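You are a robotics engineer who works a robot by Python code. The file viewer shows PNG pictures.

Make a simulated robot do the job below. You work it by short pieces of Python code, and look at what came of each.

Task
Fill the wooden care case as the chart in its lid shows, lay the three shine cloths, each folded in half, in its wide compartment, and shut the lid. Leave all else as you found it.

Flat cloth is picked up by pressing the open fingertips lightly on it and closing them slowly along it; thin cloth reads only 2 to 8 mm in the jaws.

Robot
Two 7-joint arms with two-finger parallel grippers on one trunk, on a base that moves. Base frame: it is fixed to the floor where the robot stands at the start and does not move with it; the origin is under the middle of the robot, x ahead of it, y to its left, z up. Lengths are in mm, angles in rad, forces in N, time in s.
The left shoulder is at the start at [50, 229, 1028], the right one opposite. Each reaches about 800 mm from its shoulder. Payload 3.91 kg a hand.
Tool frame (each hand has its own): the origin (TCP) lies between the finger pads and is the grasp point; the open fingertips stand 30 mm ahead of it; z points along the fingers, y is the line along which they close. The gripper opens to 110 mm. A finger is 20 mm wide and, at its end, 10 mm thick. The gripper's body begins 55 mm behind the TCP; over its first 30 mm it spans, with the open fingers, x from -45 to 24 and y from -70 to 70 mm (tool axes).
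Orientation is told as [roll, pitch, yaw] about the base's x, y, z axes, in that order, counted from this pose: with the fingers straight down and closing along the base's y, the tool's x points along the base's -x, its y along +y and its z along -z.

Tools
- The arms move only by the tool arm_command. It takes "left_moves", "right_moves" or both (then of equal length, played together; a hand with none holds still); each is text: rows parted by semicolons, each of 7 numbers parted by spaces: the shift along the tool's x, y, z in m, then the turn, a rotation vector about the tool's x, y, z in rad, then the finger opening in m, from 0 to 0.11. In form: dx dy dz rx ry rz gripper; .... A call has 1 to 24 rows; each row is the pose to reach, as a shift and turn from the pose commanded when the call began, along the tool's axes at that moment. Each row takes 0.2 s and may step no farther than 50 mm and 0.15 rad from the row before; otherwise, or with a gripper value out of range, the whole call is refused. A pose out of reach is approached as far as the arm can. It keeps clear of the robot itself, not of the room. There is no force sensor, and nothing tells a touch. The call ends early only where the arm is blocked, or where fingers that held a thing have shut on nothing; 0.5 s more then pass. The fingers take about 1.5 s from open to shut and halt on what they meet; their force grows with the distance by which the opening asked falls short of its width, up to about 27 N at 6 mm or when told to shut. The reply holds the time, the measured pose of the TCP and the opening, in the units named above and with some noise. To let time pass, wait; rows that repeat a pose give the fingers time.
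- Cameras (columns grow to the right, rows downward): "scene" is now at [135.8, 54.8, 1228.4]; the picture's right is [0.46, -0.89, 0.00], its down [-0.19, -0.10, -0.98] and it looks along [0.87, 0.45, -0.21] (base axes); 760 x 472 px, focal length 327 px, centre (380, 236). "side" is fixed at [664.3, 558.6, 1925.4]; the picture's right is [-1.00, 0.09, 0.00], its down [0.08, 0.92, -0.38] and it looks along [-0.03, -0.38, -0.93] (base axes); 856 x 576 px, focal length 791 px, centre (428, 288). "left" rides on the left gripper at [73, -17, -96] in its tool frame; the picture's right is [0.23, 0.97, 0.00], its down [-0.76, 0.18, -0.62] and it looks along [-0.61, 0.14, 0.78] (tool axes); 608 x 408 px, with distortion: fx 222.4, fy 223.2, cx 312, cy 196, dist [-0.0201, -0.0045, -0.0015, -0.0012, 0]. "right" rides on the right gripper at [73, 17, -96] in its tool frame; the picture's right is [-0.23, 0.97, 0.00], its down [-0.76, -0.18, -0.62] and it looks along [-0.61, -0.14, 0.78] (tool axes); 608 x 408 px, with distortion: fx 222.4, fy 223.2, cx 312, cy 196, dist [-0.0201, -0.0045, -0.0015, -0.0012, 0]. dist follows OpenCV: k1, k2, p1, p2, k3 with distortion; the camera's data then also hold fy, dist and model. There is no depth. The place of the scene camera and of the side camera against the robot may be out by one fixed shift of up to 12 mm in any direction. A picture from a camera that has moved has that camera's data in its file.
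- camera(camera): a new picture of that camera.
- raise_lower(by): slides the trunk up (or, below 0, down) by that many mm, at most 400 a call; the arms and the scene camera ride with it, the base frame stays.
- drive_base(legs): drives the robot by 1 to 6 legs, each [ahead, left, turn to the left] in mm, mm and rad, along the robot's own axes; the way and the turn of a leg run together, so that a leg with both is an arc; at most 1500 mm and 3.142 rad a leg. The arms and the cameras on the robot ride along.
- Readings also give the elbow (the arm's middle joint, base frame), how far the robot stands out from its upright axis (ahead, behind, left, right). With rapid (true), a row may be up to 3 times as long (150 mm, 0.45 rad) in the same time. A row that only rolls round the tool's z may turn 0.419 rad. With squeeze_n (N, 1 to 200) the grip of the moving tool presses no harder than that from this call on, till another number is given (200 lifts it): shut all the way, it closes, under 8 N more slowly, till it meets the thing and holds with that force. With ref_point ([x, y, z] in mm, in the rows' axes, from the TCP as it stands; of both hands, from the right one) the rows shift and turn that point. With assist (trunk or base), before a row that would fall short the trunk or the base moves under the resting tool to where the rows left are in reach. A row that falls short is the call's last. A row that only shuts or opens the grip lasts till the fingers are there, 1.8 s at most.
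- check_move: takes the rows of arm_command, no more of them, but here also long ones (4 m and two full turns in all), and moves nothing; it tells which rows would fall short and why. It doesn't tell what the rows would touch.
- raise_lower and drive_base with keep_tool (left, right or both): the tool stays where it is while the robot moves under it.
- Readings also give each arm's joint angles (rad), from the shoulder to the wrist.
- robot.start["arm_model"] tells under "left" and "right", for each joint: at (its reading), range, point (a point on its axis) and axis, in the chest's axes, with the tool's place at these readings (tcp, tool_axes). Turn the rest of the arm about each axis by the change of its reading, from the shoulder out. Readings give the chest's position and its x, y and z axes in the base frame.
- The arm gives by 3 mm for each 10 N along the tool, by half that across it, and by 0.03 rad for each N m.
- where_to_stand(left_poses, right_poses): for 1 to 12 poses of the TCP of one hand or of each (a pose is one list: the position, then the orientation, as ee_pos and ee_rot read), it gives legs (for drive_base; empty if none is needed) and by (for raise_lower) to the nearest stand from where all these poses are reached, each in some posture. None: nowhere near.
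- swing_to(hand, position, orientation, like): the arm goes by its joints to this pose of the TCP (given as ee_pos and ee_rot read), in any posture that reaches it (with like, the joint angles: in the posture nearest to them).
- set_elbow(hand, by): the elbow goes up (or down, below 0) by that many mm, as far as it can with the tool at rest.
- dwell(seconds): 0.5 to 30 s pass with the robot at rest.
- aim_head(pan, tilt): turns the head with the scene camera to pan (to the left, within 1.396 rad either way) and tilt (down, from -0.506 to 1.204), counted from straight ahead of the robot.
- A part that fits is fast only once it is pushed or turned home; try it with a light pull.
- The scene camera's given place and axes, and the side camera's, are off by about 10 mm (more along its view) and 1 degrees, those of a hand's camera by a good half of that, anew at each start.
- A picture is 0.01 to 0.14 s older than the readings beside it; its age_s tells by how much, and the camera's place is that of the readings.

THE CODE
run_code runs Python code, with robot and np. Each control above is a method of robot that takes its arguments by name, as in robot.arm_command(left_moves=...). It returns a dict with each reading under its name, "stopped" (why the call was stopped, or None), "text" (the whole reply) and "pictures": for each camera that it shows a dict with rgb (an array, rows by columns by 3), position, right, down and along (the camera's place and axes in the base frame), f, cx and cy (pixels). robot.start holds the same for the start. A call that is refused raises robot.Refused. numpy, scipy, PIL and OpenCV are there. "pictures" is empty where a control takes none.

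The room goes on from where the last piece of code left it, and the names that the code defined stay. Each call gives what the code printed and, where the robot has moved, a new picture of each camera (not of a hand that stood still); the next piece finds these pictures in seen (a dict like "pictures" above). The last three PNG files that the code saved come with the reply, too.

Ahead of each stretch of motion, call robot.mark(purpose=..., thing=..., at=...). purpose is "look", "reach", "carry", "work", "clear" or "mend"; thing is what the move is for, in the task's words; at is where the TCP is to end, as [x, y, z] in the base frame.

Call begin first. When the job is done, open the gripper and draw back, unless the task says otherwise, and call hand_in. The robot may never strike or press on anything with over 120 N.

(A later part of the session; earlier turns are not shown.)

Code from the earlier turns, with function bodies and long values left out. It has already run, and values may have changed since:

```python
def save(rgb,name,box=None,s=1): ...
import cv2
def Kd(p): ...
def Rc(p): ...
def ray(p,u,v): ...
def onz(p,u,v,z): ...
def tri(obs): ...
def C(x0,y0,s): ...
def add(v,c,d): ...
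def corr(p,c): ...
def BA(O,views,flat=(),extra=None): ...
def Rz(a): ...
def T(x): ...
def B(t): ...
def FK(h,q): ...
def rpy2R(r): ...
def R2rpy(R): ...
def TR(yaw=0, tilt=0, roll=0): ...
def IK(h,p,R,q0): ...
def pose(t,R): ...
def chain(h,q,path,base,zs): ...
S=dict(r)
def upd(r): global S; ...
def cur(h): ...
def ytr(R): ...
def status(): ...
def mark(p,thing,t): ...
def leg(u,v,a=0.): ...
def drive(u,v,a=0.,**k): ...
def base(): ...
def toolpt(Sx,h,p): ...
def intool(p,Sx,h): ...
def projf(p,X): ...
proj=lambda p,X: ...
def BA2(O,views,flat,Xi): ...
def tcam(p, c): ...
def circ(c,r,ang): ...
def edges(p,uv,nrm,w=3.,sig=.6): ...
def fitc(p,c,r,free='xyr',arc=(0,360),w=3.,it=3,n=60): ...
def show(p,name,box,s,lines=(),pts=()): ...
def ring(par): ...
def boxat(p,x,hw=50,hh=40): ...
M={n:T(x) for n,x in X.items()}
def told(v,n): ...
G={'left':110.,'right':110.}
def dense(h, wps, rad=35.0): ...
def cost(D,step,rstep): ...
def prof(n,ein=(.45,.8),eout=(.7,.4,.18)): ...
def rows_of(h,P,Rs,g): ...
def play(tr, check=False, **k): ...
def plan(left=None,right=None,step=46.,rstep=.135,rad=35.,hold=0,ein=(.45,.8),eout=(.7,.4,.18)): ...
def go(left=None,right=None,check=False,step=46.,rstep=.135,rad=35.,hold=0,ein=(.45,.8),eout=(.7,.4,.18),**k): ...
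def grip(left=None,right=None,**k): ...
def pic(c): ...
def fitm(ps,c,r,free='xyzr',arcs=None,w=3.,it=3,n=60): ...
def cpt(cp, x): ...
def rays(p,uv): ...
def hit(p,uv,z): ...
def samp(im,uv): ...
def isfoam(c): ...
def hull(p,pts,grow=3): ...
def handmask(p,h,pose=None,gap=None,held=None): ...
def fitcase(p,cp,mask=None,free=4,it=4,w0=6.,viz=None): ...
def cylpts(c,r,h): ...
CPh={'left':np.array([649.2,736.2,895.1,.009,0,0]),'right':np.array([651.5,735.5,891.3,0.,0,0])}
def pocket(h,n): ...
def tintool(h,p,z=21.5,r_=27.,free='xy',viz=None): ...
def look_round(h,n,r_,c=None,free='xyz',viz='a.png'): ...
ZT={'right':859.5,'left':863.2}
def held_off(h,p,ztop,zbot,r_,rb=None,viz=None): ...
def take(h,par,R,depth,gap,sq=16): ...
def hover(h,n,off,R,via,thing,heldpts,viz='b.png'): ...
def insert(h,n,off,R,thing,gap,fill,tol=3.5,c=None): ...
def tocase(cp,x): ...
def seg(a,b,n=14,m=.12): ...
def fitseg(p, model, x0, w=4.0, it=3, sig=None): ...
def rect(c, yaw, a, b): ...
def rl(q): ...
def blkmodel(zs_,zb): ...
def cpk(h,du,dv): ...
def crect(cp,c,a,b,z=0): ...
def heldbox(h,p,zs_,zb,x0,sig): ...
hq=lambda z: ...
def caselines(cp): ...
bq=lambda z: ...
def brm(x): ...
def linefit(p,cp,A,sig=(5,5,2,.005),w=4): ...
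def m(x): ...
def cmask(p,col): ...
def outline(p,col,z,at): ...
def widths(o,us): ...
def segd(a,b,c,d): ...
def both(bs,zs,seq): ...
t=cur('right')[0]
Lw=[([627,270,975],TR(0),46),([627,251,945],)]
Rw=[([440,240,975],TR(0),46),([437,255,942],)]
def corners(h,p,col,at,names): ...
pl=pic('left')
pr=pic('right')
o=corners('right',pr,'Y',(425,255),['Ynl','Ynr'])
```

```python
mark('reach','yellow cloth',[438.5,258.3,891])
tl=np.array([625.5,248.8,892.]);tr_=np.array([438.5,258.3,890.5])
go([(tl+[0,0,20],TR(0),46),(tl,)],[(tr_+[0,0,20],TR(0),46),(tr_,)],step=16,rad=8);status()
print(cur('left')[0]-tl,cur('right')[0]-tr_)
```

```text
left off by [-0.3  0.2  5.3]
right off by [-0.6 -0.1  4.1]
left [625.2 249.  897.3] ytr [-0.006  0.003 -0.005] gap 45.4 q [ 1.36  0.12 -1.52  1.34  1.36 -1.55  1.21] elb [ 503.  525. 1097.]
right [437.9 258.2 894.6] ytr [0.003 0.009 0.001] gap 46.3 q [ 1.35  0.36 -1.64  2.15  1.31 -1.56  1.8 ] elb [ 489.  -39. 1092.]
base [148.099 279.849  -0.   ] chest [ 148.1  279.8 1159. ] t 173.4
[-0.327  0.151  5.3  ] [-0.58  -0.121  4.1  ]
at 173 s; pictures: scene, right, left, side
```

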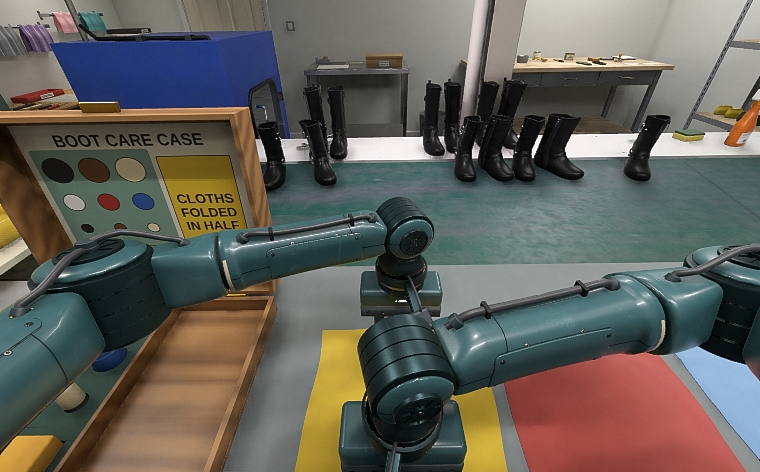

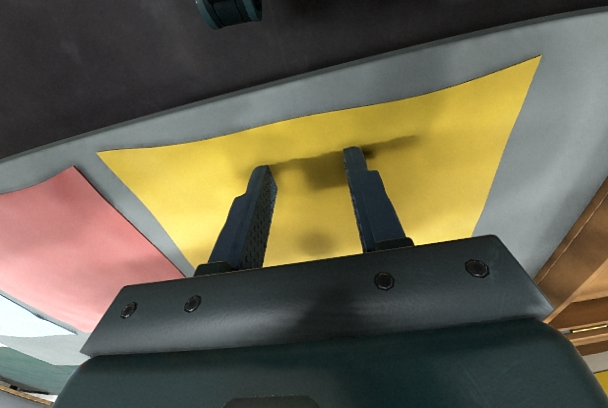

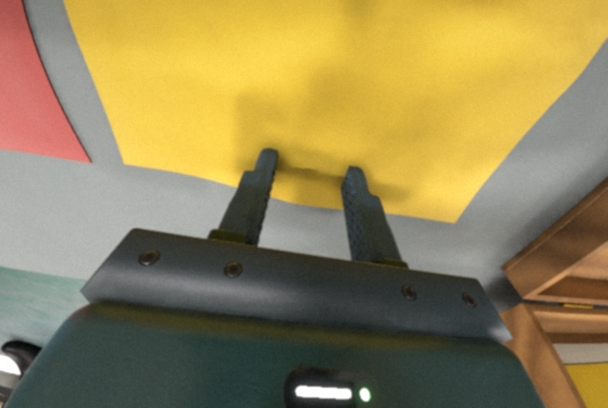

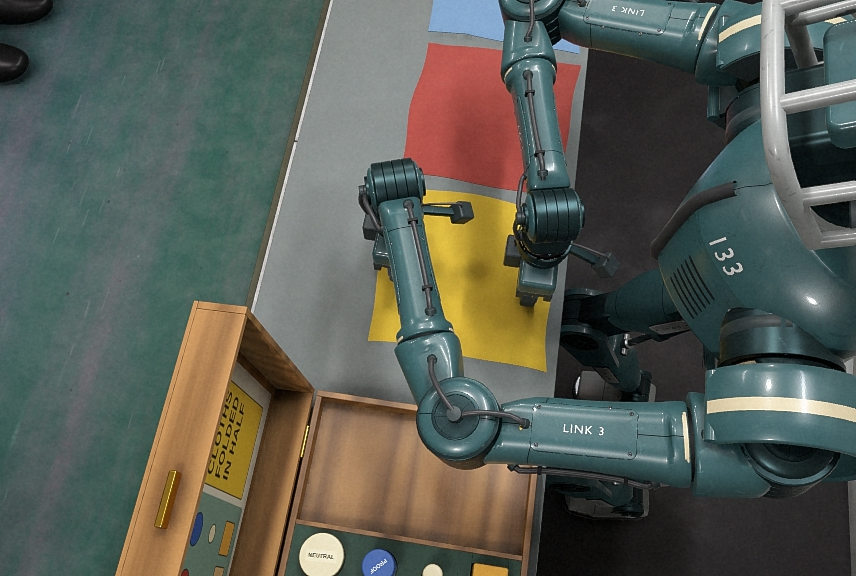

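```python
ZC={'left':897.3,'right':894.6}
def pinch(dl=0,dr=0,gaps=(46,41,36,31,26,21,16,0,0,0)):
    f=lambda d:'; '.join('0 0 %.5f 0 0 0 %.4f'%(-d/1000,g/1000) for g in gaps)
    upd(robot.arm_command(left_moves=f(dl),right_moves=f(dr),squeeze_n=25));G['left']=G['right']=0.
mark('work','yellow cloth',cur('right')[0])
pinch(3.6,2.4);status()
pl=pic('left');pr=pic('right');save(pl['rgb'],'a.png',(150,60,470,260),4);save(pr['rgb'],'b.png',(150,60,470,260),4)
```

```text
left [625.3 249.  897.4] ytr [ 0.     0.002 -0.007] gap 2.2 q [ 1.38  0.12 -1.53  1.34  1.38 -1.54  1.22] elb [ 504.  525. 1099.]
right [438.5 257.8 894.5] ytr [-0.004  0.005  0.002] gap 2.2 q [ 1.35  0.36 -1.64  2.15  1.31 -1.56  1.81] elb [ 489.  -39. 1092.]
base [148.801 279.931  -0.   ] chest [ 148.8  279.9 1159.2] t 177.0
at 177 s; pictures: scene, right, left, side, a.png, b.png
```

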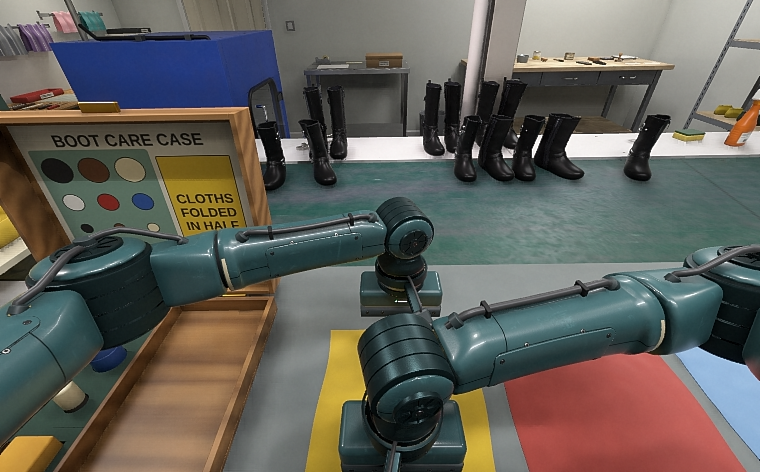

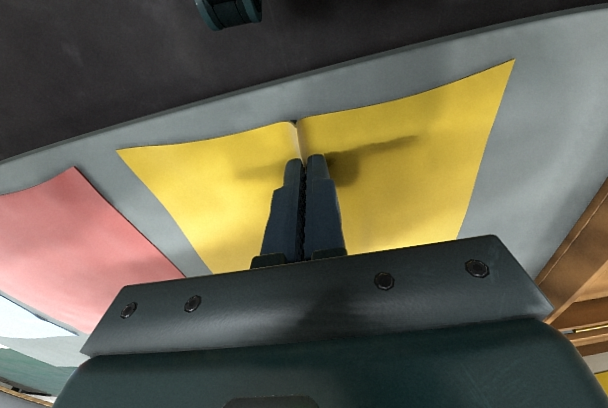

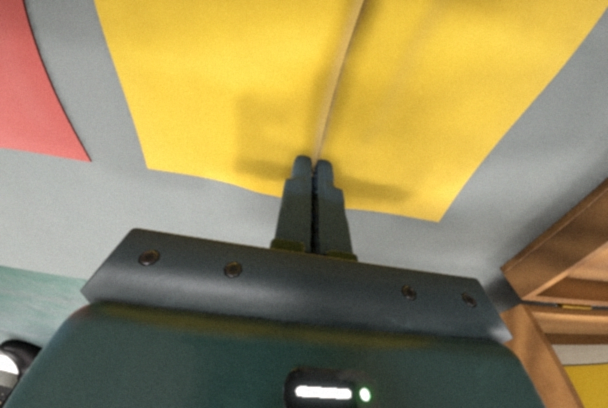

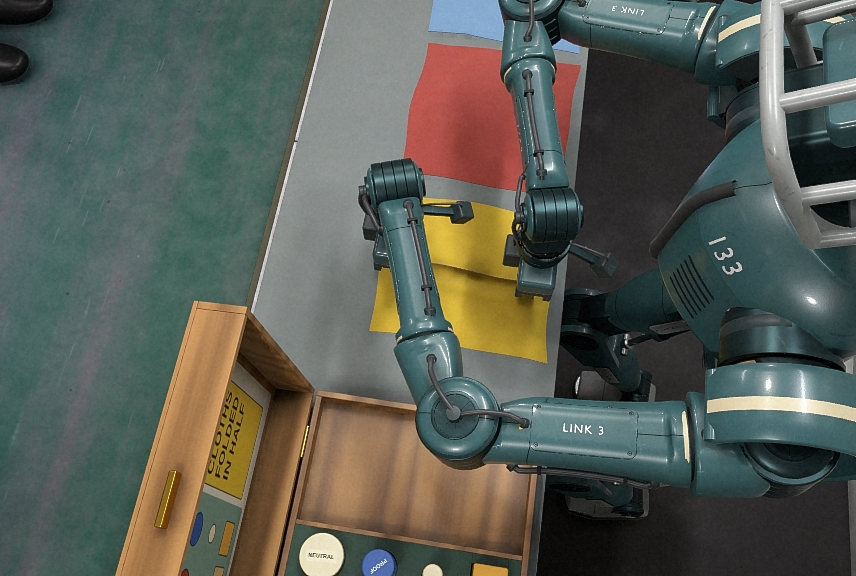

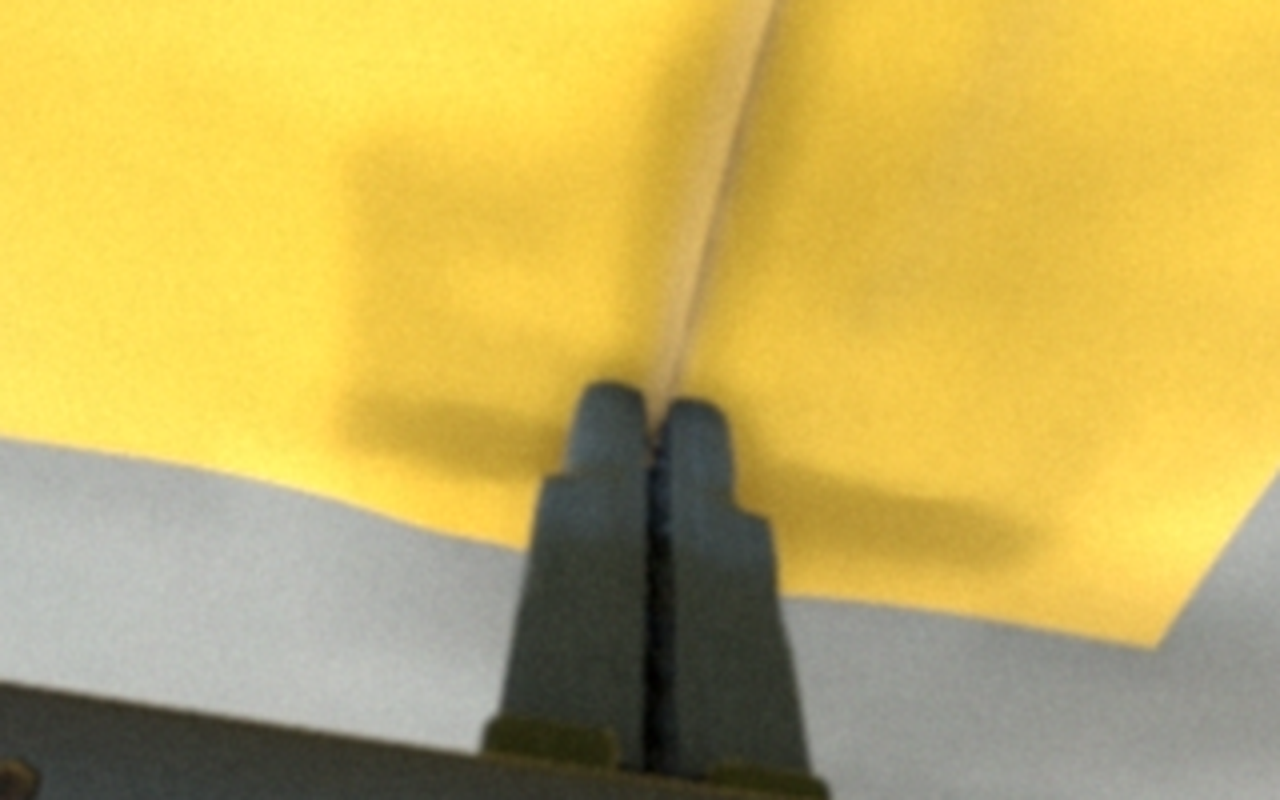

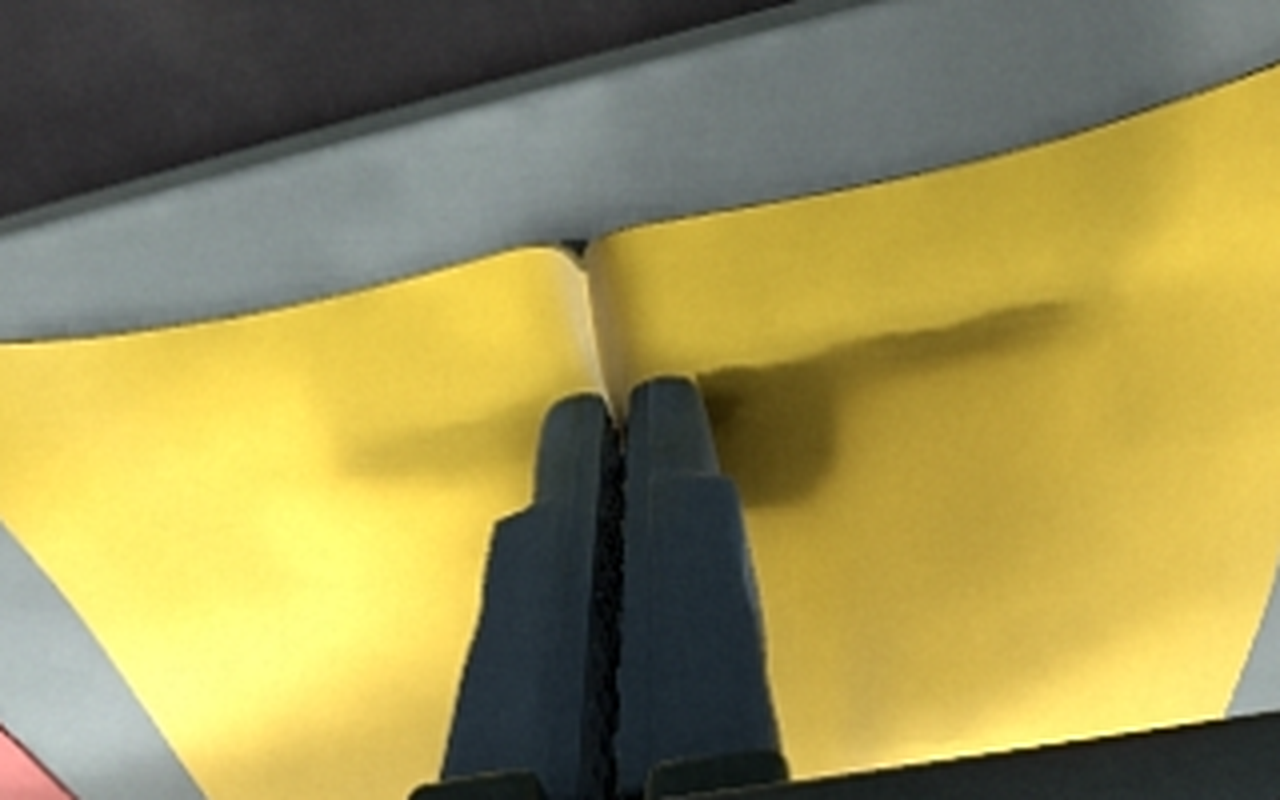

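```python
print(hit(pl,[[146.5,168],[439,222]],865),cur('left')[0]);print(hit(pr,[[116.5,151],[515.5,58.5]],864),cur('right')[0])
mark('work','yellow cloth',[438,258,1052])
tl,tr_=cur('left')[0],cur('right')[0]
Lw=[([tl[0],tl[1],1056],TR(0))];Rw=[([tr_[0],tr_[1],1053],TR(0))]
go(Lw,Rw,check=True)
go(Lw,Rw,step=22);status()
```

```text
[[650.278 139.935 865.   ]
 [650.808 360.674 865.   ]] [625.269 248.976 897.4  ]
[[398.461 147.287 864.   ]
 [400.603 369.211 864.   ]] [438.531 257.823 894.5  ]
every row is in reach
left off by [ 0.6 -0.4 -1.8]
left [ 625.9  248.6 1054.2] ytr [-0.002 -0.002  0.003] gap 2.2 q [ 1.62  0.09 -1.37  1.31  1.57 -1.79  1.23] elb [ 509.  517. 1180.]
right [ 438.4  258.5 1052.7] ytr [ 0.005 -0.    -0.002] gap 2.2 q [ 1.69  0.34 -1.38  2.14  1.79 -1.7   1.82] elb [ 496.  -34. 1199.]
base [149.214 279.937  -0.   ] chest [ 149.2  279.9 1159.1] t 179.5
at 179 s; pictures: scene, right, left, side
```

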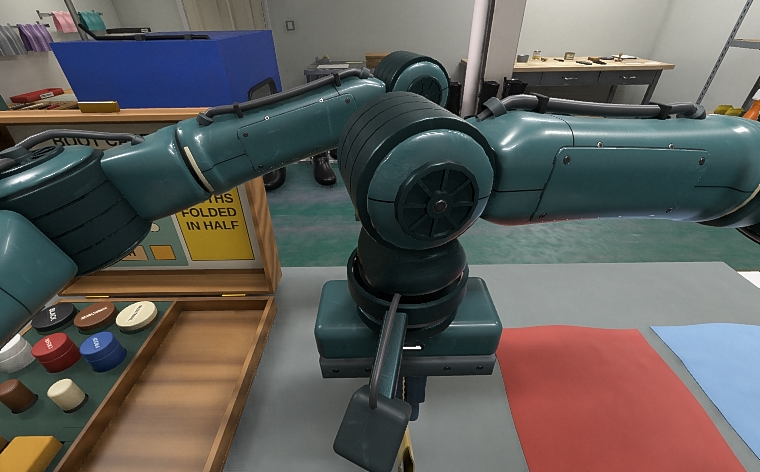

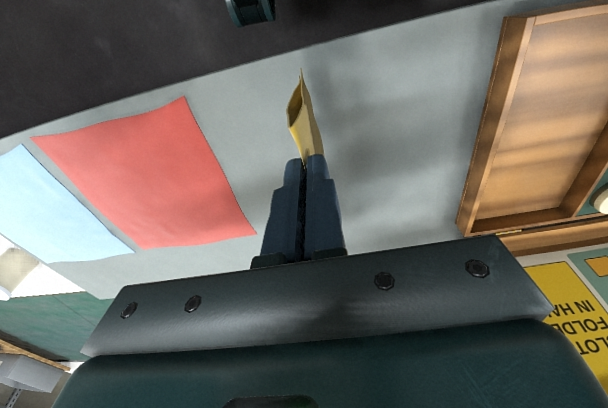

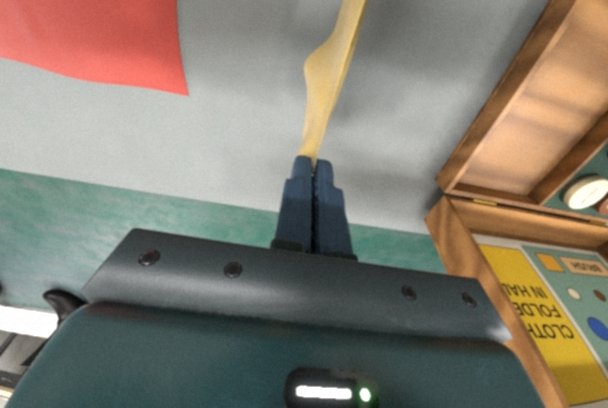

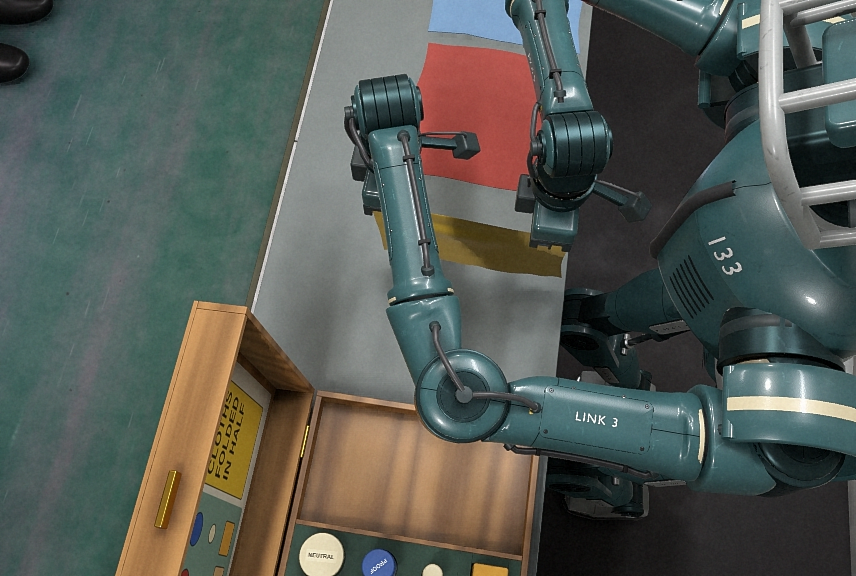

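```python
mark('carry','yellow cloth',[438,540,1052])
drive(150,565);status()
pl=pic('left');pr=pic('right')
COMP=rect([(41-242.5)/2,(-263.5-105.3)/2,0],0,283.5,158.2)
def complines(cp,zf=-24): return [rl(cpt(cp,COMP+[0,0,2.5])),rl(cpt(cp,COMP+[0,0,zf]))]
show(pr,'a.png',(100,0,560,300),3.5,complines(CPh['right']))
show(pl,'b.png',(100,0,560,300),3.5,complines(CPh['left']))
```

```text
left [ 626.4  528.4 1053.6] ytr [-0.004 -0.004  0.005] gap 2.2 q [ 1.62  0.09 -1.37  1.31  1.57 -1.79  1.23] elb [ 510.  798. 1180.]
right [ 439.7  539.3 1052.1] ytr [ 0.005 -0.002 -0.002] gap 2.2 q [ 1.69  0.34 -1.38  2.14  1.79 -1.7   1.82] elb [ 496.  248. 1198.]
base [150.372 561.657  -0.002] chest [ 150.4  561.7 1159. ] t 182.6
at 183 s; pictures: scene, right, left, side, a.png, b.png
```

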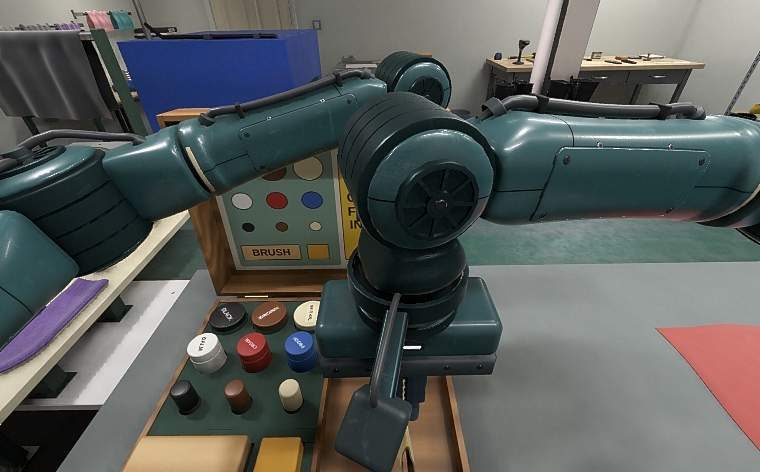

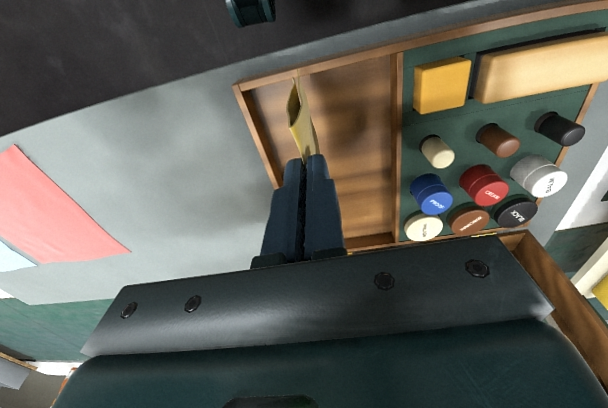

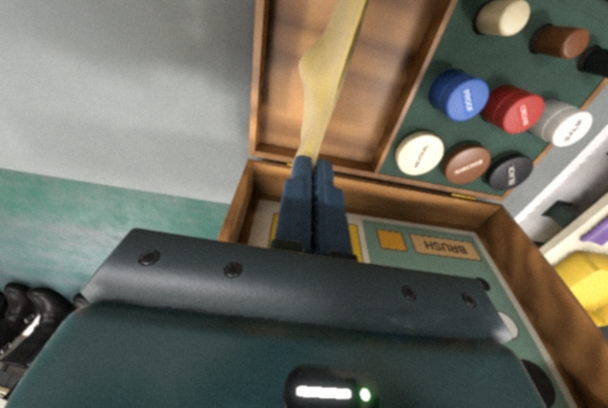

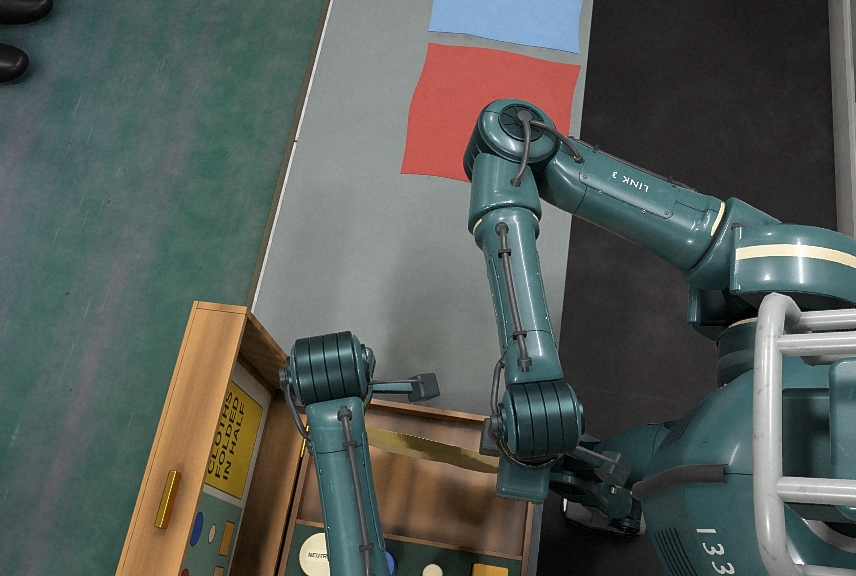

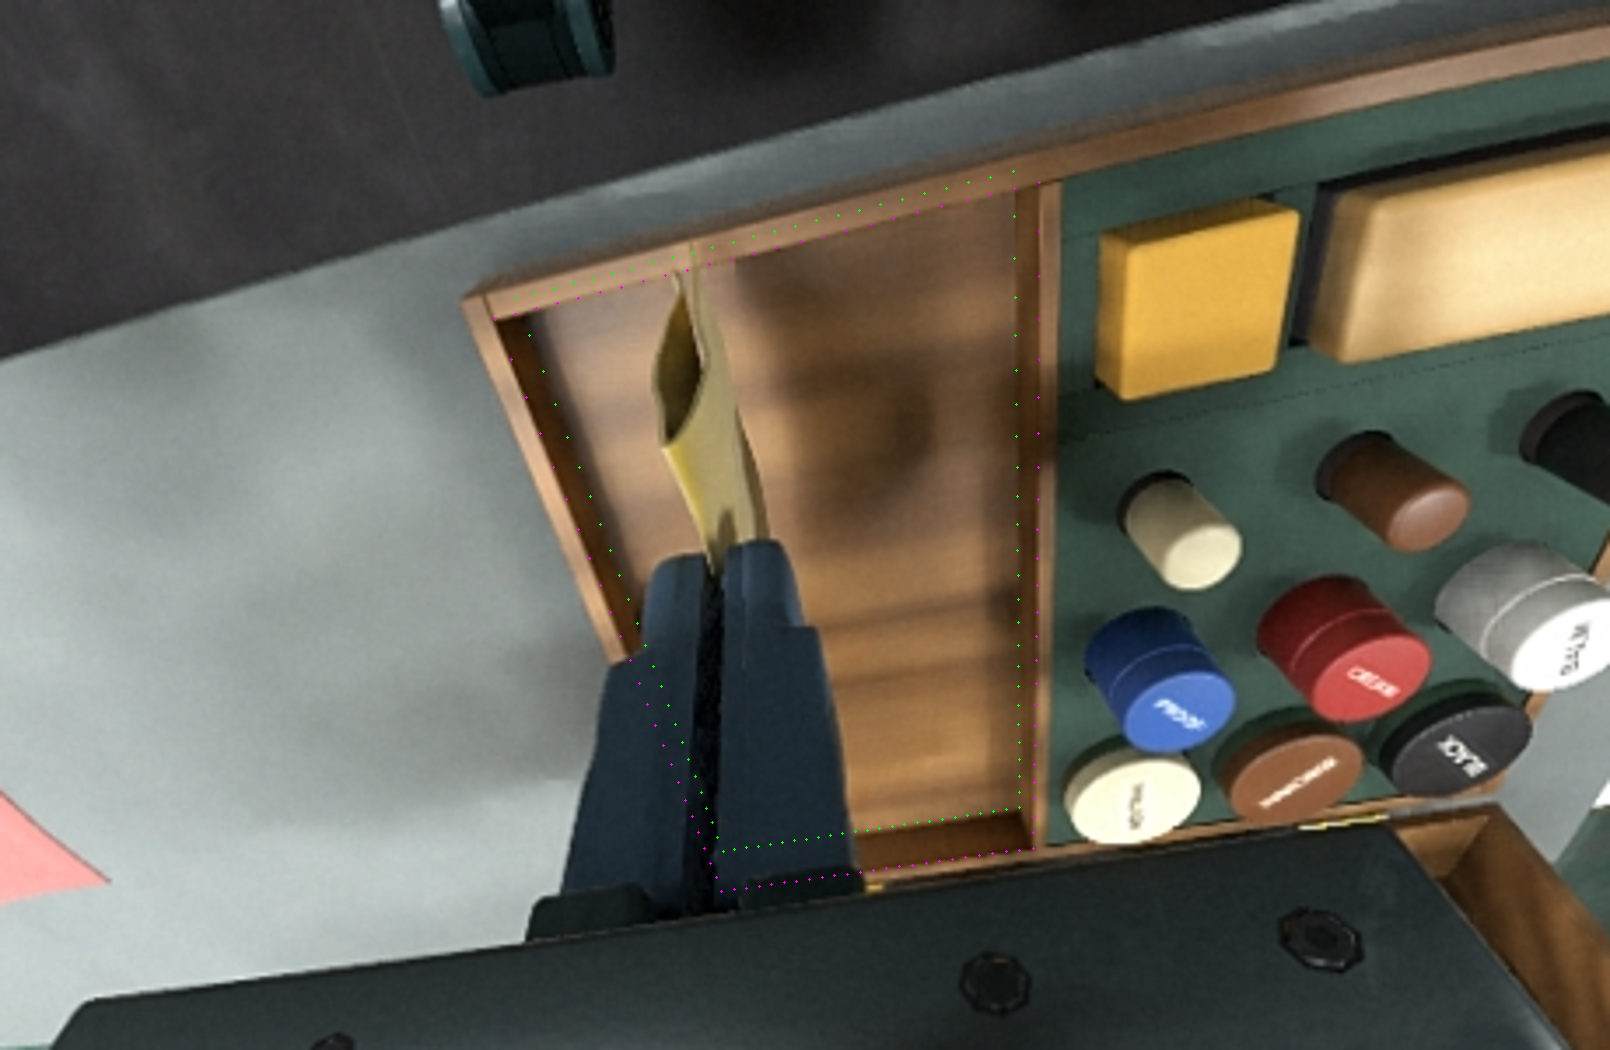

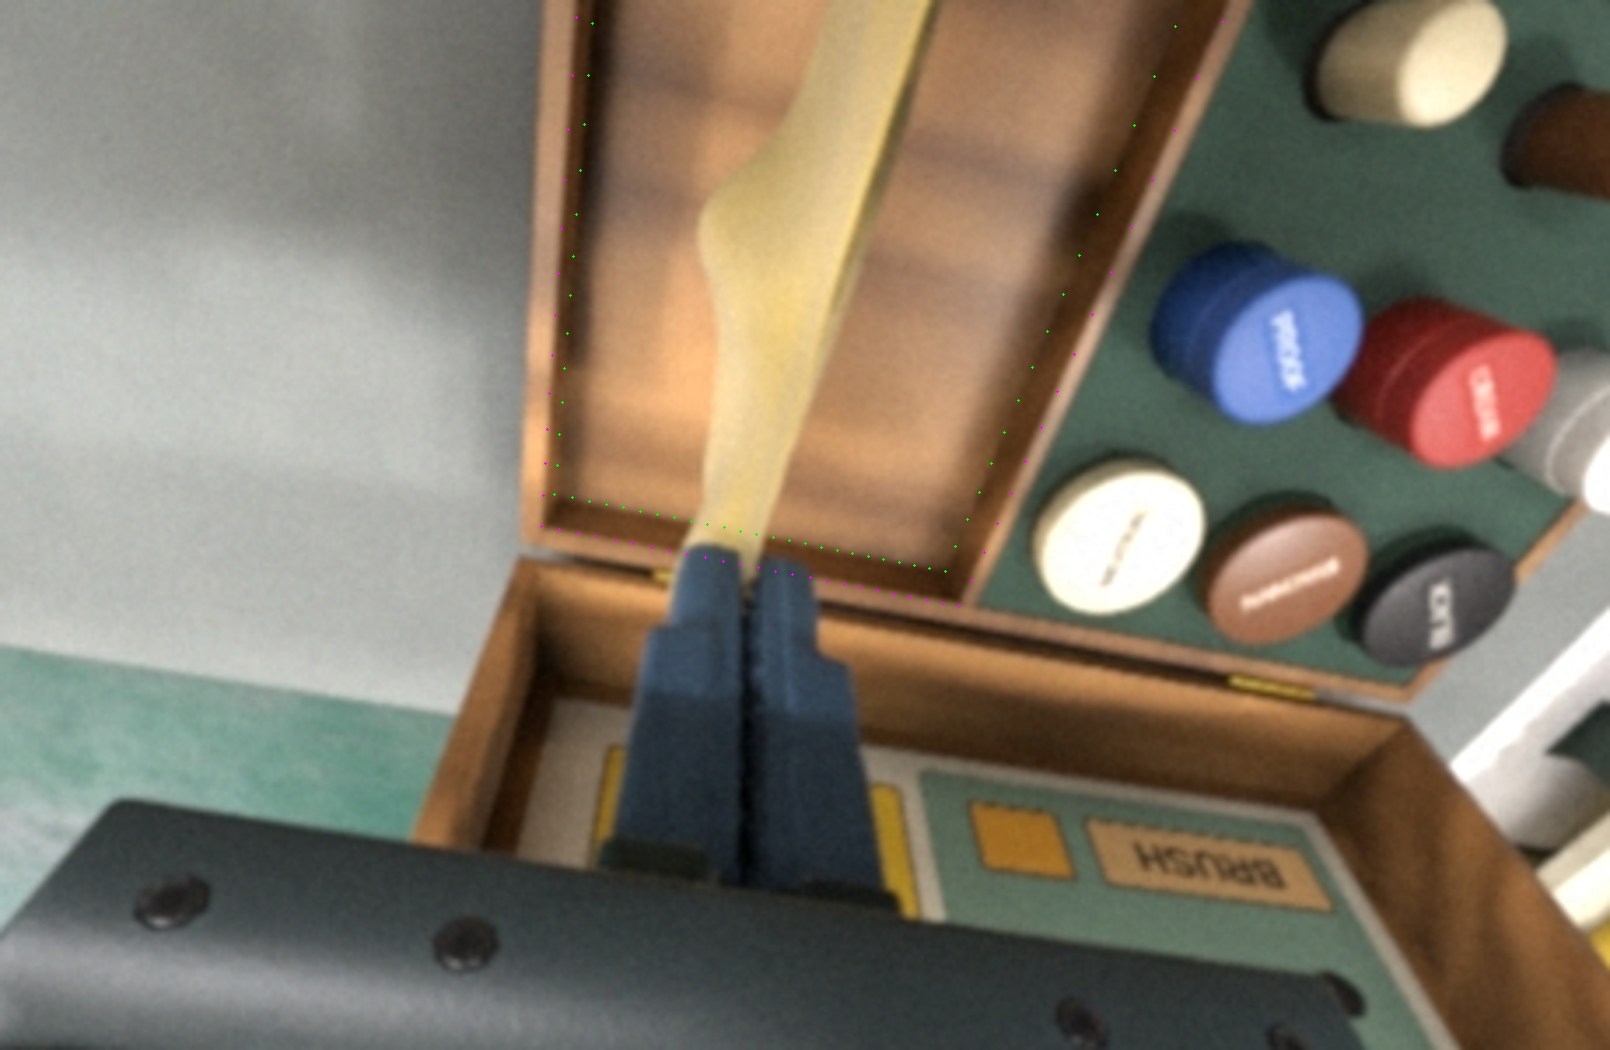

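```python
ZF={'left':872.,'right':869.5};UU={'left':647.3,'right':460.5};DVh={'left':-1.,'right':.5}
def tipw(h,v,ht,roll,g=None,base_h=0.):
    R=TR(0,0,roll);return (np.array([UU[h],v+DVh[h],ZF[h]+base_h+ht])-30*R[:,2],R,g)
def two(seq,base_h=0.): return [[tipw(h,*s,base_h=base_h) for s in seq] for h in('left','right')]
seq1=[(610,148,0),(621,120,0)]
seq2=[(606,103,0.0),(566,62,.22),(535,31,.42),(513,12,.5)]
go(*two(seq1+seq2),check=True)
mark('carry','yellow cloth',tipw('right',513,12,.5)[0])
go(*two(seq1),step=25,rad=15);status()
pl=pic('left');pr=pic('right');save(pl['rgb'],'a.png',(150,0,470,240),4);save(pr['rgb'],'b.png',(150,0,470,240),4)
```

```text
every row is in reach
right off by [ 0.4  1.4 -0.3]
left [ 647.4  620.7 1021.7] ytr [-0.004 -0.     0.005] gap 2.2 q [ 1.54  0.34 -1.36  1.46  1.52 -1.77  1.11] elb [ 500.  876. 1155.]
right [ 460.9  622.9 1019.2] ytr [ 0.004 -0.003 -0.002] gap 2.2 q [ 1.65  0.08 -1.47  1.87  1.68 -1.65  1.79] elb [ 509.  328. 1184.]
base [150.585 562.023  -0.002] chest [ 150.6  562.  1159.1] t 186.3
at 186 s; pictures: scene, right, left, side, a.png, b.png
```

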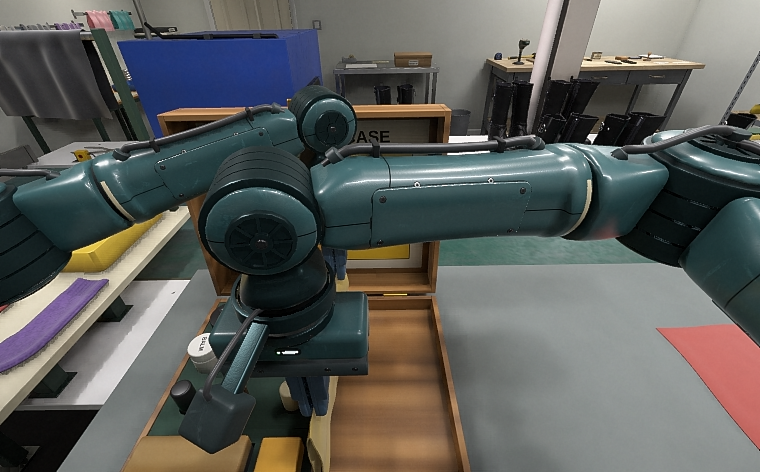

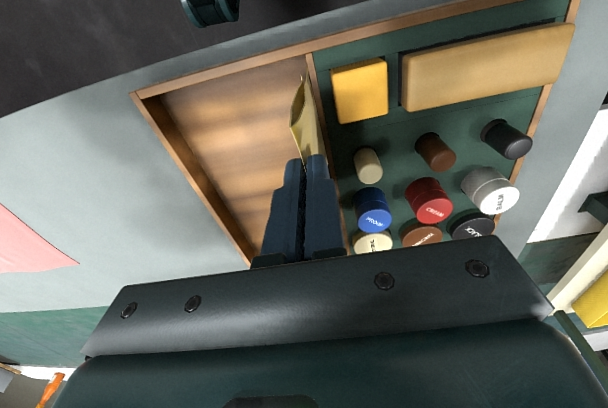

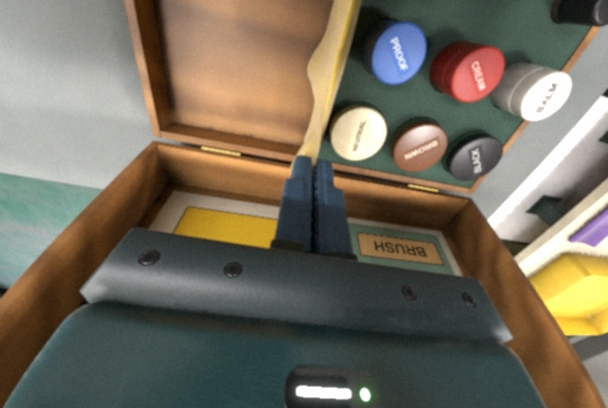

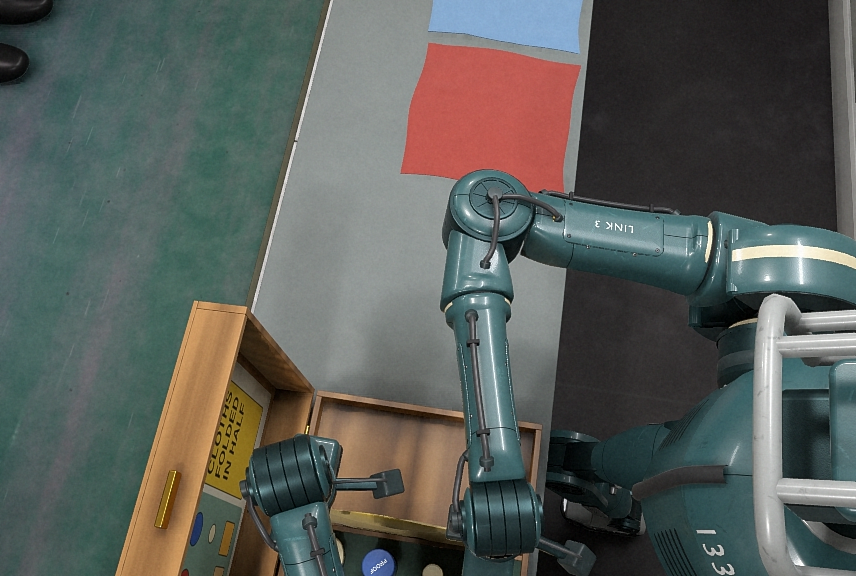

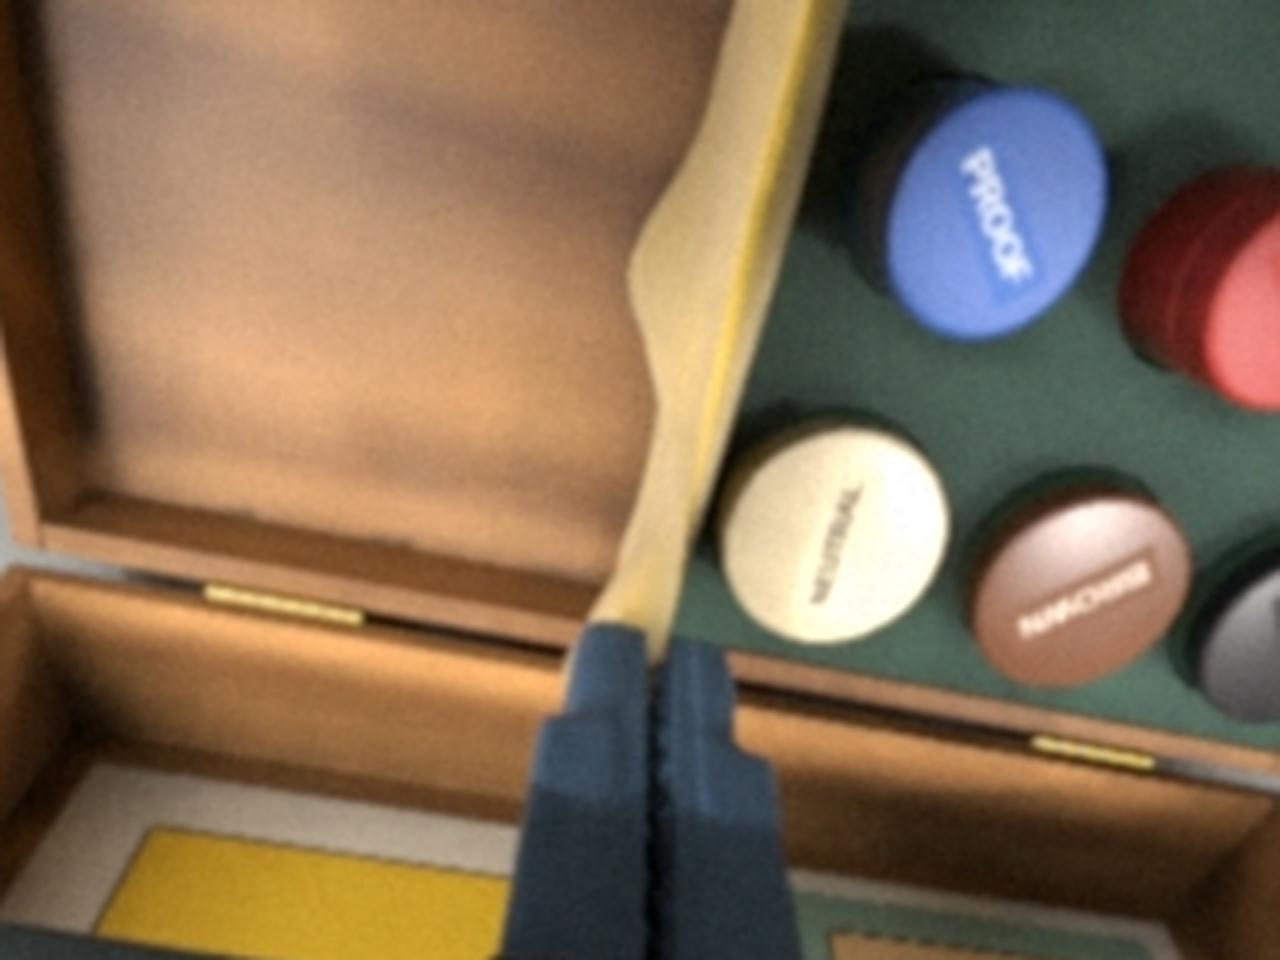

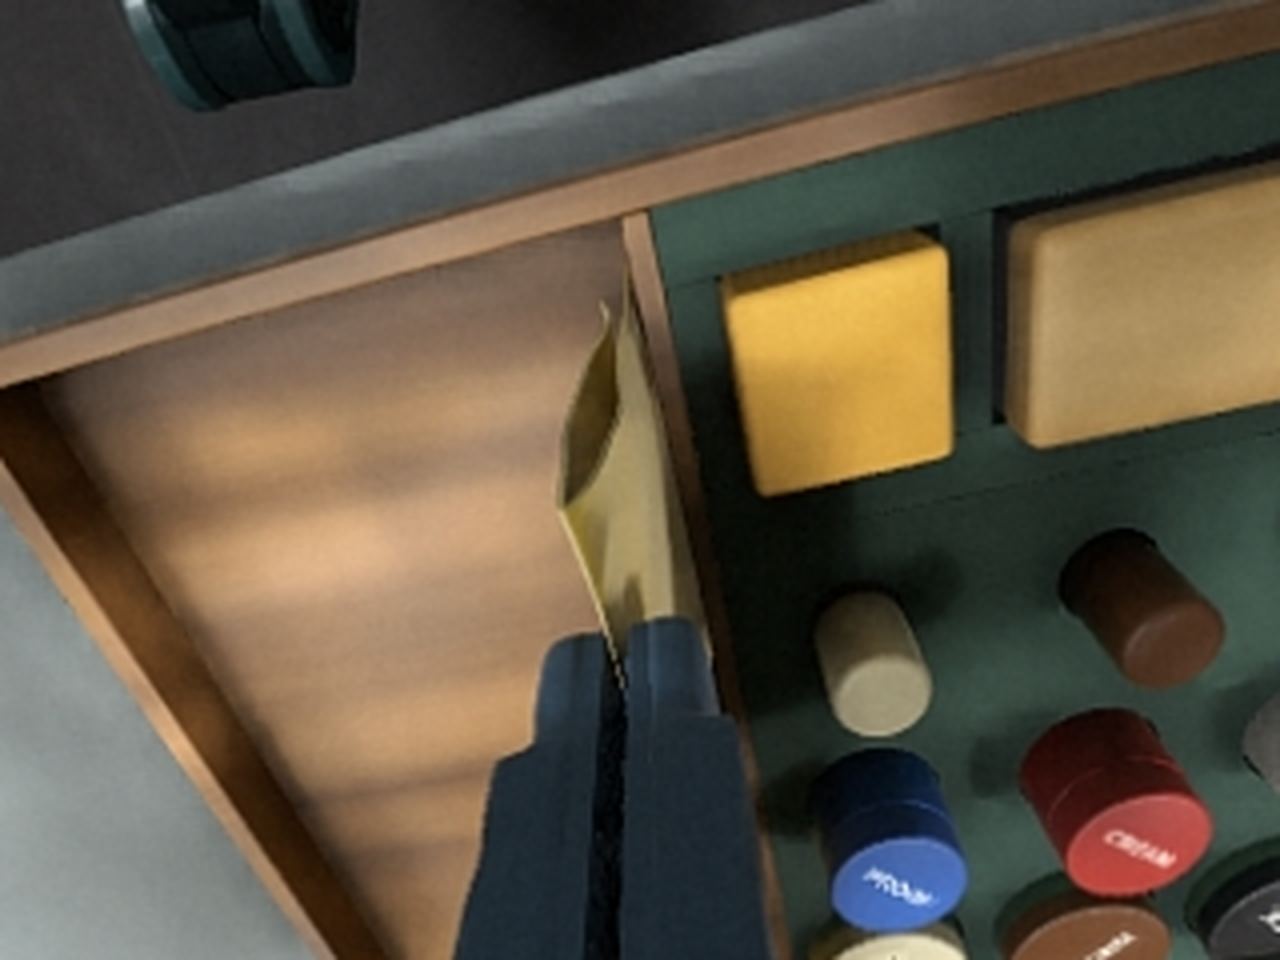

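```python
go(*two(seq2),step=12,rad=15,ein=(.7,));status()
pl=pic('left');pr=pic('right');save(pl['rgb'],'a.png',(180,0,560,280),3.5);save(pr['rgb'],'b.png',(180,0,560,280),3.5)
```

```text
left [647.5 497.7 911.2] ytr [0.007 0.002 0.49 ] gap 2.2 q [ 1.44 -0.4  -1.7   0.61  1.32 -1.85  1.01] elb [ 476.  651. 1121.]
right [460.6 499.  908. ] ytr [-0.006  0.004  0.497] gap 2.2 q [ 1.25  0.85 -1.56  2.31  1.31 -1.05  1.45] elb [ 407.  113. 1089.]
base [150.56  562.12   -0.002] chest [ 150.6  562.1 1159. ] t 191.5
at 192 s; pictures: scene, right, left, side, a.png, b.png
```

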